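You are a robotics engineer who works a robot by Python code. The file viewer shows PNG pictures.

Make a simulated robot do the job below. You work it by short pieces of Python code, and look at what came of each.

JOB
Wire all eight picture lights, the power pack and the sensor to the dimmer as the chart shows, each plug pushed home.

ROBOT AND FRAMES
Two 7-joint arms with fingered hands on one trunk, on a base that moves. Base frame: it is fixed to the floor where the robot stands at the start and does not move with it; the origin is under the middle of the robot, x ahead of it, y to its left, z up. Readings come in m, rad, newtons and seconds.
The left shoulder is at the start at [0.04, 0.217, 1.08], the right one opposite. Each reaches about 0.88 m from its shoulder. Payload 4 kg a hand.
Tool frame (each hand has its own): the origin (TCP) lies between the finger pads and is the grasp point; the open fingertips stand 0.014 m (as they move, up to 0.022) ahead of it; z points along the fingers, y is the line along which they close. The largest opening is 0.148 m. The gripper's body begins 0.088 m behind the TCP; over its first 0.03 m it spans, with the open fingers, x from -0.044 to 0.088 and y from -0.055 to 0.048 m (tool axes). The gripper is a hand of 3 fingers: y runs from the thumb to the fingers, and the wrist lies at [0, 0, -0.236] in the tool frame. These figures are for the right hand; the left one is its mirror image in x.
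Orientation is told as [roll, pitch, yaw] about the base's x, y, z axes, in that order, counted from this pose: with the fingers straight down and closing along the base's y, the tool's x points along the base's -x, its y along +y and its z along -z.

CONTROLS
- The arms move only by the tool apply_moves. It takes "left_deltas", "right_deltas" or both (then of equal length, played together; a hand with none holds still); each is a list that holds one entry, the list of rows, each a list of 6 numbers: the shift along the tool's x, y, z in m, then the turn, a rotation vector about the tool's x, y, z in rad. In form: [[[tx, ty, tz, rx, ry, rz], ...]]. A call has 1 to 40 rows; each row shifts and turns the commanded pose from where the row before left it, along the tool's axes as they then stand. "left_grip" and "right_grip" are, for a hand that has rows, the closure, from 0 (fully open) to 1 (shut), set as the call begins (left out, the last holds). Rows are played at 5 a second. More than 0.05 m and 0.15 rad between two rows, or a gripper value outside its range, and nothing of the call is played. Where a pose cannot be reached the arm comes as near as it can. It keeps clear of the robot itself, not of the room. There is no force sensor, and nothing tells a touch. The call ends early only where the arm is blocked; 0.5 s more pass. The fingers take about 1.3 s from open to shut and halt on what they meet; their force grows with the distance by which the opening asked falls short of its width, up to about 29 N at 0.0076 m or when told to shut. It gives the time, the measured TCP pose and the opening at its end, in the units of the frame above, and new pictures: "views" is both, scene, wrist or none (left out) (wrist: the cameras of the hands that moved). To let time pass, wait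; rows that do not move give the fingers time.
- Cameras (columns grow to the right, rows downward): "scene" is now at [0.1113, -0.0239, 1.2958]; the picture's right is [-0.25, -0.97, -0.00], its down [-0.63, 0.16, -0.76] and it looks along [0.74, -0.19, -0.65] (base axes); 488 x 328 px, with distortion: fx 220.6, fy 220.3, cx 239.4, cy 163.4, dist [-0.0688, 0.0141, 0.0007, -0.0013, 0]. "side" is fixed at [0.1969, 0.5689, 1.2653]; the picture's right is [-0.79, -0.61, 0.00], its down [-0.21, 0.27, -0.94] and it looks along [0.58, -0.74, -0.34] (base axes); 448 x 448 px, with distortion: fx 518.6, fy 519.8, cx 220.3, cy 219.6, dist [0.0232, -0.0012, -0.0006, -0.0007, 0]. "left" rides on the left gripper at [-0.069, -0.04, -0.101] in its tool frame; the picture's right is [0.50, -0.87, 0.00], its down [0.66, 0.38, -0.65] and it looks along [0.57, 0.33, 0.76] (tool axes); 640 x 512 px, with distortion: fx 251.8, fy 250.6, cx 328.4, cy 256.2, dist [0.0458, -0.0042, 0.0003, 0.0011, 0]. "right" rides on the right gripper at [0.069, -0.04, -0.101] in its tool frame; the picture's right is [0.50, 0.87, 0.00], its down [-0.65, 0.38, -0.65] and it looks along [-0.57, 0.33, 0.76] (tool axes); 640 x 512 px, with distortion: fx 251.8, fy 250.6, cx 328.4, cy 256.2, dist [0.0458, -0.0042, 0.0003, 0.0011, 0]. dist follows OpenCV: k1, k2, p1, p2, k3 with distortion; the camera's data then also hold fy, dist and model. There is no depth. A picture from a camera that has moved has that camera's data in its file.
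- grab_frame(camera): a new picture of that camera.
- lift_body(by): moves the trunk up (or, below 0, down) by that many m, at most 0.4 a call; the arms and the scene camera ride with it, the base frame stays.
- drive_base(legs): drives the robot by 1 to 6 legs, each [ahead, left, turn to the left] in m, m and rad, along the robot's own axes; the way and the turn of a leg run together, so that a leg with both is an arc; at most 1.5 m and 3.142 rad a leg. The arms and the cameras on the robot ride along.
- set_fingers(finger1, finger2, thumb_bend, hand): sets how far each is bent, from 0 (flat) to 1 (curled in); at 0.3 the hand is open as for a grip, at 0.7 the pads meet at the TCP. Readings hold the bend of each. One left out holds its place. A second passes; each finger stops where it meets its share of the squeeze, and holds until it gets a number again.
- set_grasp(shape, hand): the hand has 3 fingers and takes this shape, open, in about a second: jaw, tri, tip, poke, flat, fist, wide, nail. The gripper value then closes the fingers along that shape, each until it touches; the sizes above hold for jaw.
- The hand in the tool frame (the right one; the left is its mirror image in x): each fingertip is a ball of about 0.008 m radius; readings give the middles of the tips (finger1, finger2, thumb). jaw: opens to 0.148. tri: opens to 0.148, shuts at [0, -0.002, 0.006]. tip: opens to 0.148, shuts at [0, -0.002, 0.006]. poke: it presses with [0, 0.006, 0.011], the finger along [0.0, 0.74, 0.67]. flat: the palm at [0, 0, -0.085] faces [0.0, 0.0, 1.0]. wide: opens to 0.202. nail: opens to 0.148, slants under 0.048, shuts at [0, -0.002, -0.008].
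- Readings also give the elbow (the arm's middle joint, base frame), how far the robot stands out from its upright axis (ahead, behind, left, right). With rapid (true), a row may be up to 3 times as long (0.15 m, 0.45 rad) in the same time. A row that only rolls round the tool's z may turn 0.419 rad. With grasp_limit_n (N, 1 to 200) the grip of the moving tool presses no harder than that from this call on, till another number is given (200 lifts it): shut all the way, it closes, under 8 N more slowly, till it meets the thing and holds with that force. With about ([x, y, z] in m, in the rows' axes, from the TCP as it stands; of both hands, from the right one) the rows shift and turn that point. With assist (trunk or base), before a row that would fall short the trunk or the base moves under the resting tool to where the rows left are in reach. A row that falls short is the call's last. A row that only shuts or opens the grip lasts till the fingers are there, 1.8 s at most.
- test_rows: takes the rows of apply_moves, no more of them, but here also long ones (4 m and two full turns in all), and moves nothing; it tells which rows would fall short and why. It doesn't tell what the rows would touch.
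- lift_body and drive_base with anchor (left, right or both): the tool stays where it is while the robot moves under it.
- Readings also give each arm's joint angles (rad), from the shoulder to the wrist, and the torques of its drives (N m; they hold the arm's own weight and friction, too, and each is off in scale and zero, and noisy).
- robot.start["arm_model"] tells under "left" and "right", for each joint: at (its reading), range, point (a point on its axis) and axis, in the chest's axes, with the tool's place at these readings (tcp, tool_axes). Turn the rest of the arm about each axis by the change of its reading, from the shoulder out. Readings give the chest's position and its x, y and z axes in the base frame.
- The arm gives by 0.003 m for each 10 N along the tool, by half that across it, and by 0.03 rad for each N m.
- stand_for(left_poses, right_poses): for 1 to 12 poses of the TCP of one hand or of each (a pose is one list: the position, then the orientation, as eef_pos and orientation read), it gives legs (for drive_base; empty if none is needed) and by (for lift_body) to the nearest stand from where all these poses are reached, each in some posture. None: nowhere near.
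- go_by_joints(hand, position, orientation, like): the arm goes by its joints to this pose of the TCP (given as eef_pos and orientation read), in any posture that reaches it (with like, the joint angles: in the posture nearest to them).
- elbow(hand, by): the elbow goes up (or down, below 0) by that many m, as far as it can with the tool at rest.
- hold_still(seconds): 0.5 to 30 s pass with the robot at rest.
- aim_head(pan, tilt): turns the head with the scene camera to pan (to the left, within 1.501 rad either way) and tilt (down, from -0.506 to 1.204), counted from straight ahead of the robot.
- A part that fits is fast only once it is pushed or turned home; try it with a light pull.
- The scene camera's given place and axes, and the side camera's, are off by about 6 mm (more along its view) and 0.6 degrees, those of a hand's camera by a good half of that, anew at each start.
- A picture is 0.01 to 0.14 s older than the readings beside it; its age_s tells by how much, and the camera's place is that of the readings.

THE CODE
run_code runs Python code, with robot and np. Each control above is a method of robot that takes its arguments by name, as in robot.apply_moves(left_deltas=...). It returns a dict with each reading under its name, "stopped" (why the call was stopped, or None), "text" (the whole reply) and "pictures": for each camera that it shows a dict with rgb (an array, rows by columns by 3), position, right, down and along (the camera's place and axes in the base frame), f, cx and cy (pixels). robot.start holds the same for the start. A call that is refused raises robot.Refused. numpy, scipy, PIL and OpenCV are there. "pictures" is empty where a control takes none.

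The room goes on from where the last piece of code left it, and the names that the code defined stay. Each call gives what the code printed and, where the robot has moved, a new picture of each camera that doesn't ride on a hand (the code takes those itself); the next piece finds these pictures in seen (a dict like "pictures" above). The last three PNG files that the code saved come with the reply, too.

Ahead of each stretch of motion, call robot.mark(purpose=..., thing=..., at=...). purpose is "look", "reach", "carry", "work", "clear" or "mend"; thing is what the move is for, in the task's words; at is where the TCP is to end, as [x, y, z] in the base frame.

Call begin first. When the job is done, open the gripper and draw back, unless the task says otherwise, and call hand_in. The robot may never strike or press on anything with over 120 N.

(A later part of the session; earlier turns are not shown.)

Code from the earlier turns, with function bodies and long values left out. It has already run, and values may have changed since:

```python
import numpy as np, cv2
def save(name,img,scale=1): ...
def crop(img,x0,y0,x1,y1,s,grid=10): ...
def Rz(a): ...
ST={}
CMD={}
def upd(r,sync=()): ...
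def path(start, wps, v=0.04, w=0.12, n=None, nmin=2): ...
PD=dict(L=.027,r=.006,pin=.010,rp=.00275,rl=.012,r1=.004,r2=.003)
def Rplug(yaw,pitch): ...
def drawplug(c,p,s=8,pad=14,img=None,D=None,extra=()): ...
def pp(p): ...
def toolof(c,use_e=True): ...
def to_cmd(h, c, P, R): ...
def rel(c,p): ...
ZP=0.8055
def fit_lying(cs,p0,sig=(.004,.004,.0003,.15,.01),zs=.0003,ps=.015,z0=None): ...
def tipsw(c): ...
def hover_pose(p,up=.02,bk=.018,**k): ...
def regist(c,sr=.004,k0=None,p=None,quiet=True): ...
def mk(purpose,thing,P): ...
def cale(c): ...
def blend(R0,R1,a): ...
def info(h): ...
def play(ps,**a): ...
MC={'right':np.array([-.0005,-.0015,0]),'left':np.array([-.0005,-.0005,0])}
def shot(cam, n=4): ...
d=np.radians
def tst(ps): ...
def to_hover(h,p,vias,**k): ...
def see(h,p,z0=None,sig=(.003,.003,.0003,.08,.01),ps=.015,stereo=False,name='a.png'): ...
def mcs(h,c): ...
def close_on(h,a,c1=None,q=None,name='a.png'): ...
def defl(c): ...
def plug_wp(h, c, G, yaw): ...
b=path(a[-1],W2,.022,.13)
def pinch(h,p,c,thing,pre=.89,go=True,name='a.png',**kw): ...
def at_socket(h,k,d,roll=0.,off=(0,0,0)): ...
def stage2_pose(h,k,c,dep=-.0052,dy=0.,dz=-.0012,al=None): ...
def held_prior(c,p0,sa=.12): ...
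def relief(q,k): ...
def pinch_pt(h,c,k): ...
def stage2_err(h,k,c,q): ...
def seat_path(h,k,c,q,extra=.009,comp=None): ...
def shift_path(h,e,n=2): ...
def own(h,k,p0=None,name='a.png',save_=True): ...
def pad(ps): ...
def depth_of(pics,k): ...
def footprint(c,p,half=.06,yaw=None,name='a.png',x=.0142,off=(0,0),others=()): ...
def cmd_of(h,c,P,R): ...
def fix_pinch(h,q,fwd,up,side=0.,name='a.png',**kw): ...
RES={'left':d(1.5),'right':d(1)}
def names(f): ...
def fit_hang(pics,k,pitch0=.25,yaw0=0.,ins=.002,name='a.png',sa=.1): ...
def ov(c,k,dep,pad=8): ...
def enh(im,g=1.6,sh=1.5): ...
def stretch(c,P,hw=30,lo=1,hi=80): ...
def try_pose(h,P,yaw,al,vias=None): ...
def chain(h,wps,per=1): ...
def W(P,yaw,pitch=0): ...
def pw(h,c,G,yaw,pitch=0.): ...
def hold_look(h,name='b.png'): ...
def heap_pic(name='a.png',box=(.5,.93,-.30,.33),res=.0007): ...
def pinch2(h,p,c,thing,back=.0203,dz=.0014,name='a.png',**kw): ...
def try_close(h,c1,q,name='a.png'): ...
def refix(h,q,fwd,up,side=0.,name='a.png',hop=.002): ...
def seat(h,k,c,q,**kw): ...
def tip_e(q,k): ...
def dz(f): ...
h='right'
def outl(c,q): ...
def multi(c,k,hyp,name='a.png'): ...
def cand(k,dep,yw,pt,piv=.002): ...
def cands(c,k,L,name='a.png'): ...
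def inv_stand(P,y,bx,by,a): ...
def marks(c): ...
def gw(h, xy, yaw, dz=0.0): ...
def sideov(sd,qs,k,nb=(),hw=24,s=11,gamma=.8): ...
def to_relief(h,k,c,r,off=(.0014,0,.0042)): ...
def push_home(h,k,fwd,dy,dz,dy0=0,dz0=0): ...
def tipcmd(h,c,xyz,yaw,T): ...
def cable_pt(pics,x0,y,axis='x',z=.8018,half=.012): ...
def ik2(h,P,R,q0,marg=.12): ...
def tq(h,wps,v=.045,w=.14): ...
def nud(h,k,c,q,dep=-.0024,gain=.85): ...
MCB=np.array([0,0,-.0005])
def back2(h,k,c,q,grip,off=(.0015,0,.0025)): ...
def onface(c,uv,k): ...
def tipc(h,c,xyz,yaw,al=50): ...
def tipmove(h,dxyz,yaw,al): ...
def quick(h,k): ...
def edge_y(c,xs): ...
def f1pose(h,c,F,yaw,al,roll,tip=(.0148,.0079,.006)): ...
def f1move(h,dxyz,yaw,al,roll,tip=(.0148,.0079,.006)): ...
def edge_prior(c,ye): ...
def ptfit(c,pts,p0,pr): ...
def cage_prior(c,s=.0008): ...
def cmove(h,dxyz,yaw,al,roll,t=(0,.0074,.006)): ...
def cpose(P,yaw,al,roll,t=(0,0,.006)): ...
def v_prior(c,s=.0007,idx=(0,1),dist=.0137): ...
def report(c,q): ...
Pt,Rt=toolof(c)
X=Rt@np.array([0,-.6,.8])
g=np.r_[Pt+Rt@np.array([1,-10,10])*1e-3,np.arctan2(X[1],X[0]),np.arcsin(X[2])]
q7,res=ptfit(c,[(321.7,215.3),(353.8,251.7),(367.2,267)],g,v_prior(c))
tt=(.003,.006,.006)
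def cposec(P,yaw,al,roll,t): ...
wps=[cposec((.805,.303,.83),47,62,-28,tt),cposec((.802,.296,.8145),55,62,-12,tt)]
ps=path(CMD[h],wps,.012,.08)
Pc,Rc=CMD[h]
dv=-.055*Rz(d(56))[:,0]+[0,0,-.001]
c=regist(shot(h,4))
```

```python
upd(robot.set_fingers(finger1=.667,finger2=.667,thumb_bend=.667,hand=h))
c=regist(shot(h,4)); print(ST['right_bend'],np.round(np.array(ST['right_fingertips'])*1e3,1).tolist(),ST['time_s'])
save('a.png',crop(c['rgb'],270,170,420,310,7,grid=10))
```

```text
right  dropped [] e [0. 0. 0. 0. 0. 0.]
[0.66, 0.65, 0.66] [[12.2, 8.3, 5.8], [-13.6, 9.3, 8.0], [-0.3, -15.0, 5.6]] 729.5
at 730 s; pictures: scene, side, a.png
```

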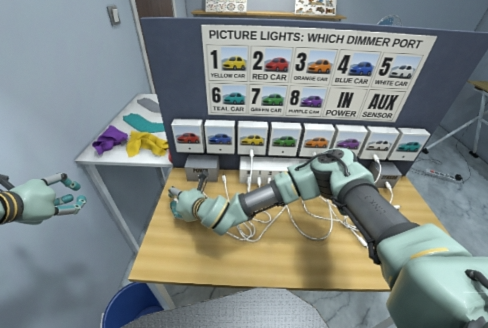

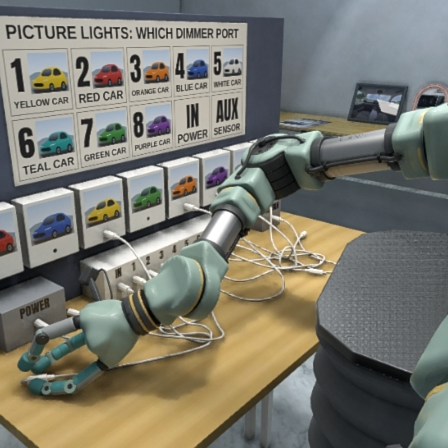

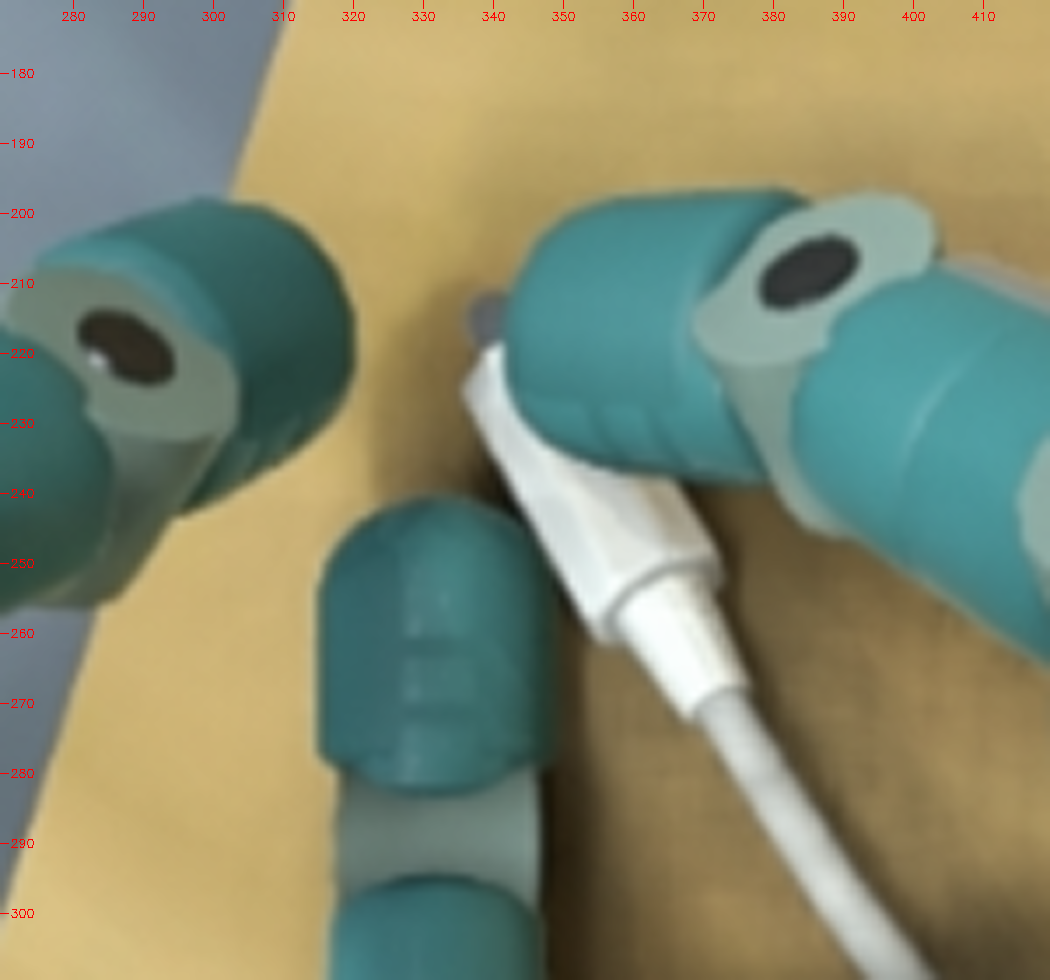

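```python
for n in ['shot','see','pinch','close_on','squeeze','hover_pose','to_hover','grasp_pose']:
    print('##',n); dz(n)
```

```text
## shot
shot (cam, n=4) cam cam BUILD_TUPLE <code object <lambda> at 0x7f0a29848c30, file "code130", line 22> MAKE_FUNCTION closure =>g, g; CALL BUILD_LIST =>ps; range 12 CALL GET_ITER to L5 =>i; ps append|self g CALL CALL POP_TOP ps -2 None BINARY_SLICE GET_ITER p SWAP BUILD_LIST SWAP GET_ITER to L3 =>p; cv2 blur|self p 'rgb' BINARY_SUBSCR astype|self np float32 CALL mean|self 2 CALL (3, 3) CALL LIST_APPEND to L2 END_FOR POP_TOP SWAP =>p; UNPACK_SEQUENCE =>a, b; np percentile|self np abs|self a, b - CALL 99.7 CALL NOISE get|self cam 9 CALL bool(<) to L4 to L1 POP_TOP to L6 END_FOR POP_TOP ps -2 None BINARY_SLICE range max 0 n 2 - CALL CALL GET_ITER i SWAP BUILD_LIST SWAP GET_ITER to L8 =>i, g; CALL LIST_APPEND to L7 END_FOR POP_TOP SWAP =>i; + =>ps; dict ps -1 BINARY_SUBSCR CALL =>c; np clip|self np mean|self ps GET_ITER p SWAP BUILD_LIST SWAP GET_ITER to L10 =>p, p; 'rgb' BINARY_SUBSCR astype|self float CALL LIST_APPEND to L9 END_FOR POP_TOP SWAP =>p; 0 CALL 0.5 + 0 255 CALL astype|self np uint8 CALL c 'rgb' =>; cam ('left', 'right') CONTAINS_OP to L11 meas cam CALL c 'tcp' =>; np array|self ST cam '_fingertips' + BINARY_SUBSCR CALL c 'tips' =>; cam c 'cam' =>; ST get|self 'time_s' CALL c 't' =>; c RETURN_VALUE SWAP POP_TOP SWAP =>p; RERAISE SWAP POP_TOP SWAP =>i; RERAISE SWAP POP_TOP SWAP =>p; RERAISE
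## see
see (h, p, z0=None, sig=(0.003, 0.003, 0.0003, 0.08, 0.01), ps=0.015, stereo=False, name='a.png') regist shot h 4 CALL CALL =>c, stereo; TO_BOOL to L1 regist shot other h CALL 4 CALL CALL BUILD_LIST to L2 BUILD_LIST =>os_; fit_lying c BUILD_LIST os_ + p, sig z0, ps z0 to L3 0.0003 to L4 0.002 ('sig', 'z0', 'ps', 'zs') CALL_KW UNPACK_SEQUENCE =>q, cs; save name np hstack|self cs GET_ITER x SWAP BUILD_LIST SWAP GET_ITER to L6 =>x; drawplug x, q 22 ('pad',) CALL_KW LIST_APPEND to L5 END_FOR POP_TOP SWAP =>x; cv2 resize|self c 'rgb' BINARY_SUBSCR (700, 560) CALL BUILD_LIST + CALL CALL POP_TOP c, q BUILD_TUPLE RETURN_VALUE SWAP POP_TOP SWAP =>x; RERAISE
## pinch
pinch (h, p, c, thing, pre=0.89, go=True, name='a.png', **kw) pinch_path h, p c BUILD_TUPLE BUILD_MAP kw DICT_MERGE CALL_FUNCTION_EX =>ps; mk 'reach' thing, ps -1 BINARY_SUBSCR 0 BINARY_SUBSCR CALL POP_TOP play h, ps BUILD_MAP BUILD_TUPLE BUILD_MAP h '_grip' + pre BUILD_MAP DICT_MERGE 'grasp_limit_n' 200 BUILD_MAP DICT_MERGE CALL_FUNCTION_EX POP_TOP pinch_eval h, p kw get|self 'zt' CALL go, name CALL RETURN_VALUE
## close_on
close_on (h, a, c1=None, q=None, name='a.png') squeeze h CALL POP_TOP regist shot h 4 CALL CALL =>c2; fit_held c2 BUILD_LIST guess_held c2, a -0.003 CALL (0.0015, 0.0015, 0.0015, 0.04, 0.04) 0.04 ('sig', 'sa') CALL_KW UNPACK_SEQUENCE =>q2, cs2; print '  after squeeze: defl' defl c2 CALL CALL POP_TOP set_held h, c2 q2 CALL POP_TOP save name np hstack|self c1 TO_BOOL to L1 drawplug c1, q 14 ('pad',) CALL_KW BUILD_LIST to L2 BUILD_LIST drawplug cs2 0 BINARY_SUBSCR q2 14 ('pad',) CALL_KW BUILD_LIST + CALL 0.6 CALL POP_TOP c2, q2 BUILD_TUPLE RETURN_VALUE
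## squeeze
squeeze (h, b=0.73) upd robot set_fingers|self b, b h ('finger1', 'finger2', 'hand') CALL_KW CALL =>r; print '   tips' np round|self 1000.0 np array|self ST h '_fingertips' + BINARY_SUBSCR CALL * 1 CALL tolist|self CALL CALL POP_TOP None
## hover_pose
hover_pose (p, up=0.02, bk=0.018, **k) grasp_pose p BUILD_TUPLE BUILD_MAP k DICT_MERGE CALL_FUNCTION_EX UNPACK_SEQUENCE =>P, R; P 0 0 up BUILD_LIST + bk Rz p 3 BINARY_SUBSCR CALL None None BUILD_SLICE 0 BUILD_TUPLE BINARY_SUBSCR * - R BUILD_TUPLE RETURN_VALUE
## to_hover
to_hover (h, p, vias, **k) hover_pose p BUILD_TUPLE BUILD_MAP k DICT_MERGE CALL_FUNCTION_EX =>B; CMD h BINARY_SUBSCR 1 BINARY_SUBSCR =>Rc, vias; GET_ITER P a SWAP BUILD_LIST SWAP GET_ITER to L4 UNPACK_SEQUENCE =>P, a; np array|self P float CALL np isscalar|self a CALL TO_BOOL to L2 blend Rc, B 1 BINARY_SUBSCR a CALL to L3 a BUILD_TUPLE LIST_APPEND to L1 END_FOR POP_TOP SWAP =>a; =>P; B BUILD_LIST + RETURN_VALUE SWAP POP_TOP SWAP =>a; =>P; RERAISE
## grasp_pose
grasp_pose (p, back=0.0195, dz=0.0, al=None, yaw=None, zt=None) Rz p 3 BINARY_SUBSCR CALL None None BUILD_SLICE 0 BUILD_TUPLE BINARY_SUBSCR =>X, p; None 3 BINARY_SLICE back, X * - =>G, zt; to L1 ZP to L2 zt dz + G 2 =>; Rtool yaw to L3 p 3 BINARY_SUBSCR to L4 yaw al to L5 AL to L6 al CALL =>R; G, R BUILD_LIST (0, 0.0074, 0.006) LIST_EXTEND @ - R BUILD_TUPLE RETURN_VALUE
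at 730 s; pictures: none, as the robot has not moved
```

```python
for n in ['carry_wps','pw','quick','own','nud','enter_path','at_socket']:
    print('##',n); dz(n)
```

```text
## carry_wps
carry_wps (h, k, c, vias=(), d=0.0135, pre=0.012) to_cmd h, c BUILD_LIST at_socket h, k d CALL LIST_EXTEND INTRINSIC_LIST_TO_TUPLE CALL_FUNCTION_EX =>B; toolof c False CALL 0 BINARY_SUBSCR CMD h BINARY_SUBSCR 0 BINARY_SUBSCR - =>mc, B; 0 BINARY_SUBSCR mc + MC h BINARY_SUBSCR - B 1 BINARY_SUBSCR BUILD_TUPLE =>B; CMD h BINARY_SUBSCR UNPACK_SEQUENCE =>Pc, Rc; vias GET_ITER P a SWAP BUILD_LIST SWAP GET_ITER to L4 UNPACK_SEQUENCE =>P, a; np array|self P float CALL np isscalar|self a CALL TO_BOOL to L2 blend Rc, B 1 BINARY_SUBSCR a CALL to L3 a BUILD_TUPLE LIST_APPEND to L1 END_FOR POP_TOP SWAP =>a; =>P; B 0 BINARY_SUBSCR pre nrm CALL * - B 1 BINARY_SUBSCR BUILD_TUPLE B BUILD_LIST + RETURN_VALUE SWAP POP_TOP SWAP =>a; =>P; RERAISE
## pw
pw (h, c, G, yaw, pitch=0.0) Rplug d yaw CALL d pitch CALL CALL None None BUILD_SLICE 0 BUILD_TUPLE BINARY_SUBSCR =>X; to_cmd h, c BUILD_LIST tool_for h np array|self G CALL 0.02 X * + d yaw CALL d pitch CALL 0.0 CALL LIST_EXTEND INTRINSIC_LIST_TO_TUPLE CALL_FUNCTION_EX RETURN_VALUE
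## quick
quick (h, k) shot h 2 CALL =>c; held_now c CALL =>pe; regist c, k pe ('k0', 'p') CALL_KW POP_TOP held_now c CALL =>pe; held_prior c, pe 0.05 CALL =>pr; masked_cam c, k CALL BUILD_LIST =>cs; search cs, pe (0.001, 0.001, 0.001, 0.04, 0.04) pr 200 ('n',) CALL_KW =>q; fit_edge cs, q pr (1.5, 1.2) ('rngs',) CALL_KW =>q; set_held h, c q CALL POP_TOP print '  ' rel c, q CALL 'defl' defl c CALL 'tip' np round|self tip_e q, k CALL 1000.0 * 1 CALL 'yaw/pitch' np round|self np degrees|self q 3 BINARY_SUBSCR Q0 3 BINARY_SUBSCR - q 4 BINARY_SUBSCR BUILD_LIST CALL 1 CALL CALL POP_TOP c, q cs BUILD_TUPLE RETURN_VALUE
## own
own (h, k, p0=None, name='a.png', save_=True) shot h 5 CALL =>c; held_now c CALL =>pe; regist c, k pe ('k0', 'p') CALL_KW POP_TOP held_now c CALL =>pe; held_prior c, pe 0.05 CALL =>pr; masked_cam c, k CALL BUILD_LIST =>cs; search cs, pe (0.0015, 0.0015, 0.0015, 0.05, 0.05) pr CALL =>q; fit_edge cs, q pr (1.5, 1.2, 1.2) ('rngs',) CALL_KW =>q; print '  ' rel c, q CALL 'defl' defl c CALL CALL POP_TOP sock_err q, k CALL POP_TOP set_held h, c q CALL POP_TOP save name np hstack|self drawplug cs 0 BINARY_SUBSCR q 14 SK k BINARY_SUBSCR BUILD_LIST ('pad', 'extra') CALL_KW cv2 resize|self zoom c, q None 3 BINARY_SLICE 24 12 ring k 0 0.0036 CALL BUILD_LIST ('marks',) CALL_KW (560, 560) CALL BUILD_LIST CALL CALL POP_TOP c, q BUILD_TUPLE RETURN_VALUE
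## nud
nud (h, k, c, q, dep=-0.0024, gain=0.85) tip_e q, k CALL UNARY_NEGATIVE dep 0 0 BUILD_LIST + =>e; mcs h, c CALL B @ =>mc; e, gain * np clip|self mc MCB - -0.003 0.003 CALL 0.6 * + =>cmd; play h shift_path h, cmd 2 CALL BUILD_MAP CALL POP_TOP own h, k CALL UNPACK_SEQUENCE =>c, q; print '  tip' np round|self tip_e q, k CALL 1000.0 * 1 CALL 'm-c' np round|self mcs h, c CALL B @ 1000.0 * 1 CALL CALL POP_TOP c, q BUILD_TUPLE RETURN_VALUE
## enter_path
enter_path (h, k, c, p, travel=0.011, down=0.0) set_held h, c p CALL POP_TOP tip_err p, k CALL =>e; PD 'pin' BINARY_SUBSCR e 0 BINARY_SUBSCR - =>d0; np array|self ST h '_joint torques' + BINARY_SUBSCR CALL T0 h =>; to_cmd h, c BUILD_LIST at_socket h, k max d0 0.0006 - PD 'pin' BINARY_SUBSCR 0.0012 + CALL CALL LIST_EXTEND INTRINSIC_LIST_TO_TUPLE CALL_FUNCTION_EX UNPACK_SEQUENCE =>A, R; to_cmd h, c BUILD_LIST at_socket h, k PD 'pin' BINARY_SUBSCR CALL LIST_EXTEND INTRINSIC_LIST_TO_TUPLE CALL_FUNCTION_EX UNPACK_SEQUENCE =>Z, _; Z nrm CALL travel * + 0 0 down BUILD_LIST - =>E; A, R BUILD_TUPLE BUILD_LIST (0.06, 0.18, 0.36, 0.58, 0.8, 0.95, 1.0) GET_ITER a SWAP BUILD_LIST SWAP GET_ITER to L2 =>a, A; E, A - a * + np array|self 0 0 down UNARY_NEGATIVE BUILD_LIST CALL a, a a * - * - R BUILD_TUPLE LIST_APPEND to L1 END_FOR POP_TOP SWAP =>a; + RETURN_VALUE SWAP POP_TOP SWAP =>a; RERAISE
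## at_socket
at_socket (h, k, d, roll=0.0, off=(0, 0, 0)) Q0 3 BINARY_SUBSCR RES h BINARY_SUBSCR + =>yw; SK k BINARY_SUBSCR d PD 'pin' BINARY_SUBSCR - nrm CALL * - off + =>tip; tool_for h, tip PD 'pin' BINARY_SUBSCR Rz yw CALL None None BUILD_SLICE 0 BUILD_TUPLE BINARY_SUBSCR * - yw 0 roll CALL RETURN_VALUE
at 730 s; pictures: none, as the robot has not moved
```

```python
for n in ['look_in','back2','multi','to_relief','push_home','leave']:
    print('##',n); dz(n)
```

```text
## look_in
look_in (h, k, d0, ds=0.002, sa=0.08, stereo=True, name='a.png') USED add|self k CALL POP_TOP regist shot h 3 CALL CALL =>c, stereo; TO_BOOL to L1 regist shot other h CALL 3 CALL CALL BUILD_LIST to L2 BUILD_LIST =>os_; fit_in c BUILD_LIST os_ + k, d0 ds, sa name ('ds', 'sa', 'name') CALL_KW =>q; print '  defl' defl c CALL rel c, q CALL 'F' force h T0 h BINARY_SUBSCR CALL 'thumb gap %.1f' 1000.0 SK k BINARY_SUBSCR tipsw c CALL 2 BINARY_SUBSCR - nrm CALL @ 0.008 - * % CALL POP_TOP c, q os_ BUILD_TUPLE RETURN_VALUE
## back2
back2 (h, k, c, q, grip, off=(0.0015, 0, 0.0025)) back_path h, k c, q CALL =>ps; B np array|self off CALL @ =>o, ps; None 2 BINARY_SLICE zip ps 2 None BINARY_SLICE (0.25, 0.6, 0.88, 1.0) CALL GET_ITER P R a SWAP BUILD_LIST SWAP GET_ITER to L2 UNPACK_SEQUENCE UNPACK_SEQUENCE =>P, R; =>a, P; o, a * + R BUILD_TUPLE LIST_APPEND to L1 END_FOR POP_TOP SWAP =>a; =>R; =>P; + =>ps; play h, ps None 1 BINARY_SLICE BUILD_MAP CALL POP_TOP play h, ps 1 None BINARY_SLICE BUILD_MAP BUILD_TUPLE BUILD_MAP h '_grip' + grip BUILD_MAP DICT_MERGE CALL_FUNCTION_EX POP_TOP regist shot h 5 CALL CALL RETURN_VALUE SWAP POP_TOP SWAP =>a; =>R; =>P; RERAISE
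## multi
multi (c, k, hyp, name='a.png') hyp GET_ITER p0 y0 i0 SWAP BUILD_LIST SWAP GET_ITER to L2 UNPACK_SEQUENCE =>p0, y0; =>i0; fit_hang c BUILD_LIST k, p0 y0, i0 0.025 'c.png' ('pitch0', 'yaw0', 'ins', 'sa', 'name') CALL_KW LIST_APPEND to L1 END_FOR POP_TOP =>qs; =>y0; =>p0; =>i0; print qs GET_ITER x SWAP BUILD_LIST SWAP GET_ITER to L4 =>x; np round|self relief x, k CALL 1000.0 * 1 CALL tolist|self CALL LIST_APPEND to L3 END_FOR POP_TOP SWAP =>x; 'pinch' np round|self pinch_pt h c, k CALL 1000.0 * 1 CALL np round|self tipsw c CALL SK k BINARY_SUBSCR - B @ 1000.0 * 1 CALL tolist|self CALL 'm-c' np round|self mcs h c CALL B @ 1000.0 * 1 CALL defl c CALL rt h CALL CALL POP_TOP save name np hstack|self qs GET_ITER x SWAP BUILD_LIST SWAP GET_ITER to L6 =>x; cv2 resize|self drawplug cale c CALL x 10 6 ('s', 'pad') CALL_KW (520, 520) CALL LIST_APPEND to L5 END_FOR POP_TOP SWAP =>x; CALL CALL POP_TOP qs RETURN_VALUE SWAP POP_TOP SWAP =>i0; =>y0; =>p0; RERAISE SWAP POP_TOP SWAP =>x; RERAISE SWAP POP_TOP SWAP =>x; RERAISE
## to_relief
to_relief (h, k, c, r, off=(0.0014, 0, 0.0042)) np array|self r CALL 0.001 * off + pinch_pt h, c k CALL - =>e; mcs h, c CALL B @ =>mc; e np clip|self mc -0.002 0.002 CALL 0.5 * + np sign|self e CALL np minimum|self np abs|self e CALL 0.001 CALL * 0.4 * + =>cmd; play h shift_path h, cmd 2 CALL BUILD_MAP CALL POP_TOP regist shot h 4 CALL CALL =>c; np array|self r CALL 0.001 * off + pinch_pt h, c k CALL - =>e; print '  left to go' np round|self e 1000.0 * 1 CALL CALL POP_TOP c, e BUILD_TUPLE RETURN_VALUE
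## push_home
push_home (h, k, fwd, dy, dz, dy0=0, dz0=0) mk 'work' k ' plug: push home' + SK k BINARY_SUBSCR 0.03 nrm CALL * - CALL POP_TOP CMD h BINARY_SUBSCR UNPACK_SEQUENCE =>Pc, Rc; np array|self ST h '_joint torques' + BINARY_SUBSCR CALL T0 h =>; abs dy0 CALL abs dz0 CALL + 1.5 bool(>) to L1 Pc B np array|self 0.3 dy0 0.6 * dz0 0.6 * BUILD_LIST CALL @ 0.001 * + Rc BUILD_TUPLE BUILD_LIST to L2 BUILD_LIST =>pre; play h, pre (0.07, 0.2, 0.4, 0.64, 0.86, 1.0) GET_ITER a SWAP BUILD_LIST SWAP GET_ITER to L4 =>a, Pc; B np array|self fwd, a * dy0, dy a * + dz0, dz a * + BUILD_LIST CALL @ 0.001 * + Rc BUILD_TUPLE LIST_APPEND to L3 END_FOR POP_TOP SWAP =>a; + BUILD_MAP CALL POP_TOP regist shot h 5 CALL CALL =>c; print 'F' force h T0 h BINARY_SUBSCR CALL CALL POP_TOP cands c, k ((-0.004, 0.0, 0.0), (-0.0015, 0.0, 0.0), (0, 0, 0)) CALL POP_TOP c RETURN_VALUE SWAP POP_TOP SWAP =>a; RERAISE
## leave
leave (jobs, v=0.035, w=0.13, lead={}) BUILD_MAP =>out; dict CMD CALL =>keep; BUILD_MAP =>W; jobs items|self CALL GET_ITER to L3 UNPACK_SEQUENCE =>h; UNPACK_SEQUENCE =>k, wps; k TO_BOOL to L2 ease h, k CALL UNPACK_SEQUENCE out, h =>; =>up, out; h BINARY_SUBSCR -1 BINARY_SUBSCR CMD h =>; up BUILD_LIST wps + W, h =>; to L1 CMD h BINARY_SUBSCR BUILD_LIST 2 * out, h =>; wps, W h =>; to L1 END_FOR POP_TOP sync W, v w, lead ('lead',) CALL_KW =>ps; CMD update|self keep CALL POP_TOP ps GET_ITER h SWAP BUILD_MAP SWAP GET_ITER to L5 =>h, h; out, h BINARY_SUBSCR ps, h BINARY_SUBSCR + MAP_ADD to L4 END_FOR POP_TOP SWAP =>h; RETURN_VALUE SWAP POP_TOP SWAP =>h; RERAISE
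at 730 s; pictures: none, as the robot has not moved
```

```python
for n in ['play','cmove','cpose','to_cmd','path','chain','Rtool','W','tipc','tipmove','info','upd','tq','tst','mk','heap_pic','groove_pose','gw']:
    print('##',n); dz(n)
```

```text
## play
play (ps, **a) ps GET_ITER h SWAP BUILD_MAP SWAP GET_ITER to L2 =>h, h; rows_of CMD h BINARY_SUBSCR ps, h BINARY_SUBSCR CALL MAP_ADD to L1 END_FOR POP_TOP =>rows; =>h; len list rows values|self CALL CALL 0 BINARY_SUBSCR CALL =>N; range 0 N 40 CALL GET_ITER to L9 =>i; upd robot apply_moves () BUILD_MAP ps GET_ITER h SWAP BUILD_MAP SWAP GET_ITER to L5 =>h, h; '_deltas' + rows, h BINARY_SUBSCR i, i 40 + BINARY_SLICE BUILD_LIST MAP_ADD to L4 END_FOR POP_TOP SWAP =>h; DICT_MERGE i 0 bool(==) to L6 a to L7 BUILD_MAP DICT_MERGE CALL_FUNCTION_EX CALL =>r; r get|self 'stopped' CALL TO_BOOL to L8 to L3 print r 'text' BINARY_SUBSCR CALL POP_TOP POP_TOP to L10 END_FOR POP_TOP ps GET_ITER to L14 =>h; r get|self 'stopped' CALL TO_BOOL to L12 ps, h BINARY_SUBSCR -1 BINARY_SUBSCR to L13 meas h CALL CMD h =>; info h CALL POP_TOP to L11 END_FOR POP_TOP r RETURN_VALUE SWAP POP_TOP SWAP =>h; RERAISE SWAP POP_TOP SWAP =>h; RERAISE
## cmove
cmove (h, dxyz, yaw, al, roll, t=(0, 0.0074, 0.006)) CMD h BINARY_SUBSCR UNPACK_SEQUENCE =>Pc, Rc; Rtool d yaw CALL d al CALL 0.0 d roll CALL CALL =>R; np array|self t CALL =>t, Pc; Rc, t @ + np array|self dxyz CALL + R, t @ - R BUILD_TUPLE RETURN_VALUE
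## cpose
cpose (P, yaw, al, roll, t=(0, 0, 0.006)) Rtool d yaw CALL d al CALL 0.0 d roll CALL CALL =>R; np array|self P float CALL R np array|self t CALL @ - R BUILD_TUPLE RETURN_VALUE
## to_cmd
to_cmd (h, c, P, R) toolof c CALL UNPACK_SEQUENCE =>Pt, Rt; CMD h BINARY_SUBSCR UNPACK_SEQUENCE =>Pc, Rc; Pc, P Pt - + R, Rt T @ Rc @ BUILD_TUPLE RETURN_VALUE
## path
path (start, wps, v=0.04, w=0.12, n=None, nmin=2) start 0 BINARY_SUBSCR BUILD_LIST wps GET_ITER p _ SWAP BUILD_LIST SWAP GET_ITER to L2 UNPACK_SEQUENCE =>p, _; np array|self p float CALL LIST_APPEND to L1 END_FOR POP_TOP SWAP =>_; =>p; + =>Ps, start; 1 BINARY_SUBSCR BUILD_LIST wps GET_ITER _ r SWAP BUILD_LIST SWAP GET_ITER to L4 UNPACK_SEQUENCE =>_, r; r LIST_APPEND to L3 END_FOR POP_TOP SWAP =>r; =>_; + =>Rs; range len wps CALL CALL GET_ITER i SWAP BUILD_LIST SWAP GET_ITER to L6 =>i; Rot from_matrix|self Rs, i BINARY_SUBSCR T Rs, i 1 + BINARY_SUBSCR @ CALL as_rotvec|self CALL LIST_APPEND to L5 END_FOR POP_TOP =>rv; =>i; np array|self range len wps CALL CALL GET_ITER i SWAP BUILD_LIST SWAP GET_ITER to L8 =>i; max np linalg norm|self Ps, i 1 + BINARY_SUBSCR Ps, i BINARY_SUBSCR - CALL v / np linalg norm|self rv, i BINARY_SUBSCR CALL w / 0.001 CALL LIST_APPEND to L7 END_FOR POP_TOP SWAP =>i; CALL =>d; np r_ 0 np cumsum|self d CALL BUILD_TUPLE BINARY_SUBSCR =>s; PchipInterpolator s np array|self Ps CALL CALL =>f; n COPY TO_BOOL to L9 POP_TOP max nmin int np ceil|self s -1 BINARY_SUBSCR 1.0 * 1.5 + CALL CALL CALL =>N; np minimum|self 1 np minimum|self np arange|self N CALL 1 + N np arange|self N CALL - CALL 2.2 / CALL =>sp; np cumsum|self sp CALL sp sum|self CALL / s -1 BINARY_SUBSCR * =>u; BUILD_LIST =>out; u GET_ITER to L11 =>x; min np searchsorted|self s x 'right' ('side',) CALL_KW 1 - len wps CALL 1 - CALL =>i; x s,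 i BINARY_SUBSCR - d, i BINARY_SUBSCR / =>a; out append|self f min x s -1 BINARY_SUBSCR CALL CALL Rs, i BINARY_SUBSCR Rot from_rotvec|self rv, i BINARY_SUBSCR min a 1 CALL * CALL as_matrix|self CALL @ BUILD_TUPLE CALL POP_TOP to L10 END_FOR POP_TOP out RETURN_VALUE SWAP POP_TOP SWAP =>_; =>p; RERAISE SWAP POP_TOP SWAP =>r; =>_; RERAISE SWAP POP_TOP SWAP =>i; RERAISE SWAP POP_TOP SWAP =>i; RERAISE
## chain
chain (h, wps, per=1) rows_of CMD h BINARY_SUBSCR wps CALL =>rows; robot test_rows () BUILD_MAP h '_deltas' + rows BUILD_LIST BUILD_MAP DICT_MERGE CALL_FUNCTION_EX =>r; print len rows CALL r 'text' BINARY_SUBSCR split|self '\n' h + ' fingertips' + CALL 0 BINARY_SUBSCR None 600 BINARY_SLICE replace|self '\n' ' | ' CALL CALL POP_TOP r RETURN_VALUE
## Rtool
Rtool (yaw, al, pitch=0.0, roll=0.0) np array|self np sin|self al CALL 0 np cos|self al CALL UNARY_NEGATIVE BUILD_LIST CALL =>z; np array|self np cos|self al CALL 0 np sin|self al CALL BUILD_LIST CALL UNARY_NEGATIVE =>y; np cross|self y, z CALL =>x; Rz yaw CALL Rot from_euler|self 'y' pitch UNARY_NEGATIVE CALL as_matrix|self CALL @ Rot from_euler|self 'x' roll CALL as_matrix|self CALL @ np stack|self x, y z BUILD_LIST 1 CALL @ RETURN_VALUE
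## W
W (P, yaw, pitch=0) np array|self P float CALL Rtool d yaw CALL AL d pitch CALL + CALL BUILD_TUPLE RETURN_VALUE
## tipc
tipc (h, c, xyz, yaw, al=50) Rtool d yaw CALL d al CALL CALL =>R; to_cmd h, c np array|self xyz CALL R T @ - R CALL RETURN_VALUE
## tipmove
tipmove (h, dxyz, yaw, al) CMD h BINARY_SUBSCR UNPACK_SEQUENCE =>Pc, Rc; Rtool d yaw CALL d al CALL CALL =>R, Pc; Rc T @ + np array|self dxyz CALL + R T @ - R BUILD_TUPLE RETURN_VALUE
## info
info (h) meas h CALL UNPACK_SEQUENCE =>P, R; print '  %s t=%.1f m-c' h ST 'time_s' BINARY_SUBSCR BUILD_TUPLE % np round|self 1000.0 P CMD h BINARY_SUBSCR 0 BINARY_SUBSCR - * 1 CALL 'q' np round|self ST h '_joint angles' + BINARY_SUBSCR 2 CALL CALL POP_TOP None
## upd
upd (r, sync=()) r items|self CALL GET_ITER to L3 UNPACK_SEQUENCE =>k, v; k ('pictures', 'text') CONTAINS_OP to L2 to L1 v ST k =>; to L1 END_FOR POP_TOP sync GET_ITER to L5 =>h; meas h CALL CMD h =>; to L4 END_FOR POP_TOP r get|self 'stopped' CALL TO_BOOL to L6 print 'STOPPED:' r 'stopped' BINARY_SUBSCR CALL POP_TOP r RETURN_VALUE
## tq
tq (h, wps, v=0.045, w=0.14) path CMD h BINARY_SUBSCR wps, v w CALL =>ps; robot test_rows () BUILD_MAP h '_deltas' + rows_of CMD h BINARY_SUBSCR ps CALL None 40 BINARY_SLICE BUILD_LIST BUILD_MAP DICT_MERGE CALL_FUNCTION_EX =>r; len ps CALL r 'text' BINARY_SUBSCR split|self '\n' CALL 0 BINARY_SUBSCR None 150 BINARY_SLICE BUILD_TUPLE RETURN_VALUE
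## tst
tst (ps) robot test_rows () BUILD_MAP ps GET_ITER h SWAP BUILD_MAP SWAP GET_ITER to L2 =>h, h; '_deltas' + rows_of CMD h BINARY_SUBSCR ps, h BINARY_SUBSCR CALL None 40 BINARY_SLICE BUILD_LIST MAP_ADD to L1 END_FOR POP_TOP SWAP =>h; DICT_MERGE CALL_FUNCTION_EX =>r; print len list ps values|self CALL CALL 0 BINARY_SUBSCR CALL 'rows:' r 'text' BINARY_SUBSCR CALL POP_TOP r 'text' BINARY_SUBSCR startswith|self 'every row' CALL RETURN_VALUE SWAP POP_TOP SWAP =>h; RERAISE
## mk
mk (purpose, thing, P) robot mark|self purpose, thing P GET_ITER x SWAP BUILD_LIST SWAP GET_ITER to L2 =>x; float x CALL LIST_APPEND to L1 END_FOR POP_TOP SWAP =>x; ('purpose', 'thing', 'at') CALL_KW POP_TOP None SWAP POP_TOP SWAP =>x; RERAISE
## heap_pic
heap_pic (name='a.png', box=(0.5, 0.93, -0.3, 0.33), res=0.0007) shot 'scene' 6 CALL =>sc; shot 'side' 6 CALL =>sd; save name np hstack|self sc, sd BUILD_TUPLE GET_ITER x SWAP BUILD_LIST SWAP GET_ITER to L2 =>x; topview cale x CALL ZP BUILD_LIST box LIST_EXTEND INTRINSIC_LIST_TO_TUPLE 'res' res BUILD_MAP CALL_FUNCTION_EX LIST_APPEND to L1 END_FOR POP_TOP SWAP =>x; CALL CALL POP_TOP sc, sd BUILD_TUPLE RETURN_VALUE SWAP POP_TOP SWAP =>x; RERAISE
## groove_pose
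groove_pose (h, p, c, back=0.014, press=0.002) Rtool p 3 BINARY_SUBSCR AL CALL =>R, p; None 3 BINARY_SLICE back Rz p 3 BINARY_SUBSCR CALL None None BUILD_SLICE 0 BUILD_TUPLE BINARY_SUBSCR * - 0 0 0.0102 press - BUILD_LIST + =>G; to_cmd h, c G, R BUILD_LIST (0, 0.005, 0.006) LIST_EXTEND @ - R CALL RETURN_VALUE
## gw
gw (h, xy, yaw, dz=0.0) CMD h BINARY_SUBSCR UNPACK_SEQUENCE =>Pc, Rc; Pc, Rc BUILD_LIST (0, 0.005, 0.006) LIST_EXTEND @ + =>g; Rtool d yaw CALL AL CALL =>R; np r_ xy, g 2 BINARY_SUBSCR dz + BUILD_TUPLE BINARY_SUBSCR R BUILD_LIST (0, 0.005, 0.006) LIST_EXTEND @ - R BUILD_TUPLE RETURN_VALUE
at 730 s; pictures: none, as the robot has not moved
```

```python
sc,sd=heap_pic('a.png',box=(0.5,0.93,-0.3,0.33))
cr=shot('right',4); cl=shot('left',4)
save('b.png',np.hstack([cr['rgb'],cl['rgb']]))
save('c.png',np.hstack([cv2.resize(sc['rgb'],(976,656)),cv2.resize(sd['rgb'],(656,656))]))
print(CMD['right'][0], ST['right_fingertips'], b if 'b' in globals() else None)
```

```text
[0.7667 0.2521 0.8214] [[0.0122, 0.0083, 0.0058], [-0.0136, 0.0093, 0.008], [-0.0003, -0.015, 0.0056]] [(array([ 0.8147, -0.1452,  0.8608]), array([[ 0.7208, -0.45  ,  0.5265],
       [-0.6926, -0.4717,  0.545 ],
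       [ 0.0035, -0.7577, -0.652 ]])), (array([ 0.8089, -0.1573,  0.8604]), array([[ 0.6368, -0.501 ,  0.5854],
       [-0.7705, -0.4172,  0.4811],
       [ 0.0035, -0.7577, -0.652 ]])), (array([ 0.8048, -0.1689,  0.8595]), array([[ 0.5349, -0.5495,  0.6413],
       [-0.8445, -0.3508,  0.4037],
       [ 0.0035, -0.7577, -0.652 ]])), (array([ 0.8027, -0.1782,  0.8583]), array([[ 0.4244, -0.5893,  0.6869],
       [-0.9051, -0.2789,  0.3198],
       [ 0.0035, -0.7578, -0.652 ]])), (array([ 0.8021, -0.1848,  0.8567]), array([[ 0.3072, -0.6197,  0.7217],
       [-0.9513, -0.2026,  0.2309],
       [ 0.0035, -0.7578, -0.652 ]])), (array([ 0.804 , -0.19  ,  0.8507]), array([[ 0.1851, -0.6403,  0.745 ],
       [-0.9823, -0.123 ,  0.1382],
       [ 0.0035, -0.7578, -0.652 ]])), (array([ 0.8092, -0.1939,  0.8424]), array([[ 0.06  , -0.6507,  0.7565],
       [-0.9978, -0.0415,  0.0434],
       [ 0.0035, -0.7578, -0.652 ]])), (array([ 0.8164, -0.1957,  0.8388]), array([[-0.0528, -0.6512,  0.7566],
       [-0.9982,  0.0321, -0.0421],
       [ 0.0035, -0.7577, -0.652 ]])), (array([ 0.8263, -0.196 ,  0.8388]), array([[-0.0528, -0.6512,  0.7566],
       [-0.9982,  0.0321, -0.0421],
       [ 0.0035, -0.7577, -0.652 ]]))]
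at 730 s; pictures: a.png, b.png, c.png
```

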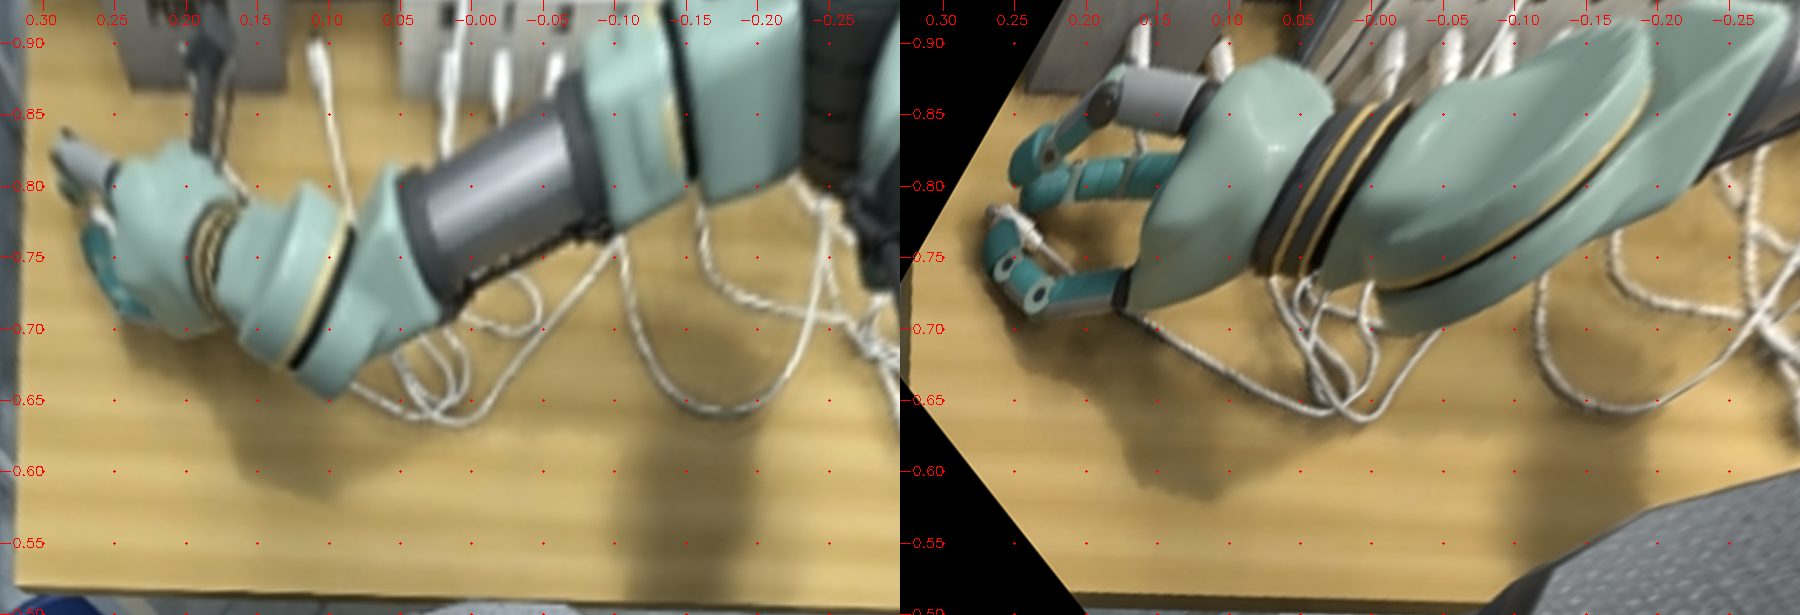

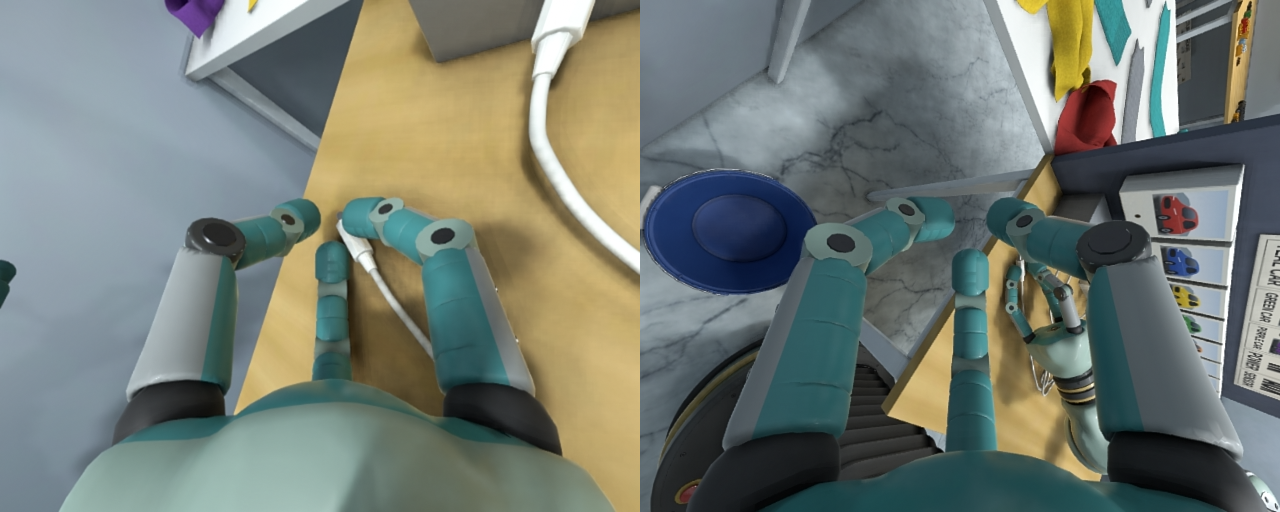

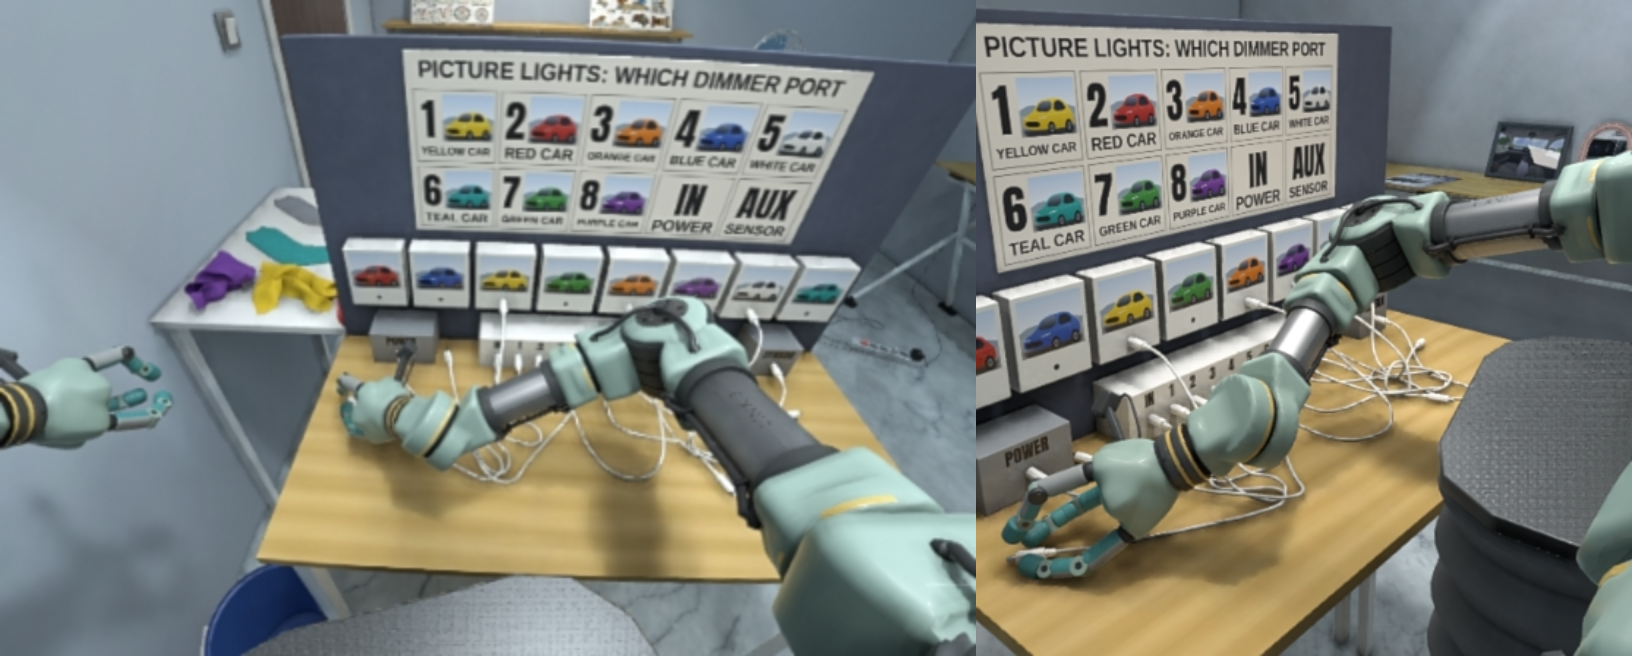

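```python
c=regist(shot('right',4))
p0=np.array([.78,.262,ZP,d(52),0])
q,cs=fit_lying([c],p0)
print(np.round(q,4),np.degrees(q[3]))
save('a.png',drawplug(cs[0],q,pad=22))
print(hover_pose(q)[0], CMD[h][0])
print(MC, MCB, RES, PD)
```

```text
right  dropped [] e [0. 0. 0. 0. 0. 0.]
   edges [106] sd mm [0.12 0.26 0.28] deg [0.4 0.6]
front [0.7789 0.2621 0.8052] yaw 52.6 pitch -0.3
[ 0.7789  0.2621  0.8052  0.9176 -0.0045] 52.575167015568624
[0.7562 0.2325 0.835 ] [0.7667 0.2521 0.8214]
{'right': array([-0.0005, -0.0015,  0.    ]), 'left': array([ 0.0003,  0.0012, -0.0005])} [ 0.      0.     -0.0005] {'left': 0.0, 'right': 0.0} {'L': 0.0251, 'r': 0.00605, 'pin': 0.0095, 'rp': 0.0027, 'rl': 0.011, 'r1': 0.0041, 'r2': 0.0028}
at 730 s; pictures: a.png
```

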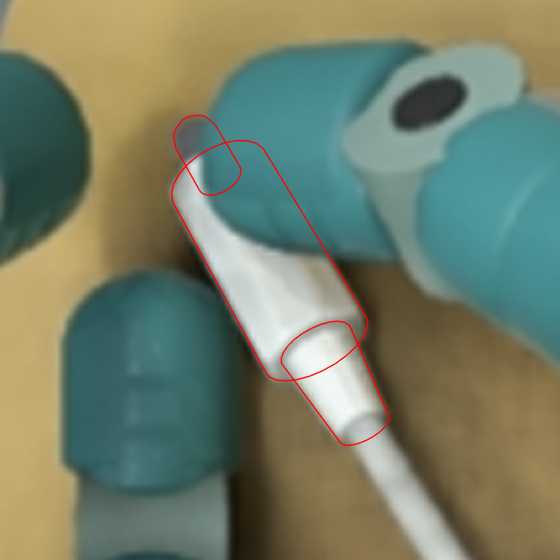

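```python
pb=q.copy(); pb[4]=0
H=hover_pose(pb,up=.012,bk=.008)
Pc,Rc=CMD[h]
wps=[(Pc+[0,0,.008],blend(Rc,H[1],.25)),H]
ps=path(CMD[h],wps,v=.03,w=.1)
print(len(ps)); 
mk('mend','red light plug: regrip',H[0])
play({h:ps},right_grip=.878,grasp_limit_n=200)
c,q=see(h,pb)
print(np.round(q,4))
```

```text
5
  right t=731.1 m-c [ 1.4 -1.   1.2] q [ 1.48  0.33 -2.02  1.74  0.59 -0.84 -1.45]
   right  dropped [] e [0. 0. 0. 0. 0. 0.]
   edges [111] sd mm [0.08 0.31 0.31] deg [0.4 0.7]
front [0.7782 0.2632 0.8054] yaw 52.4 pitch -0.1
[ 0.7782  0.2632  0.8054  0.9138 -0.0015]
at 731 s; pictures: scene, side, a.png
```

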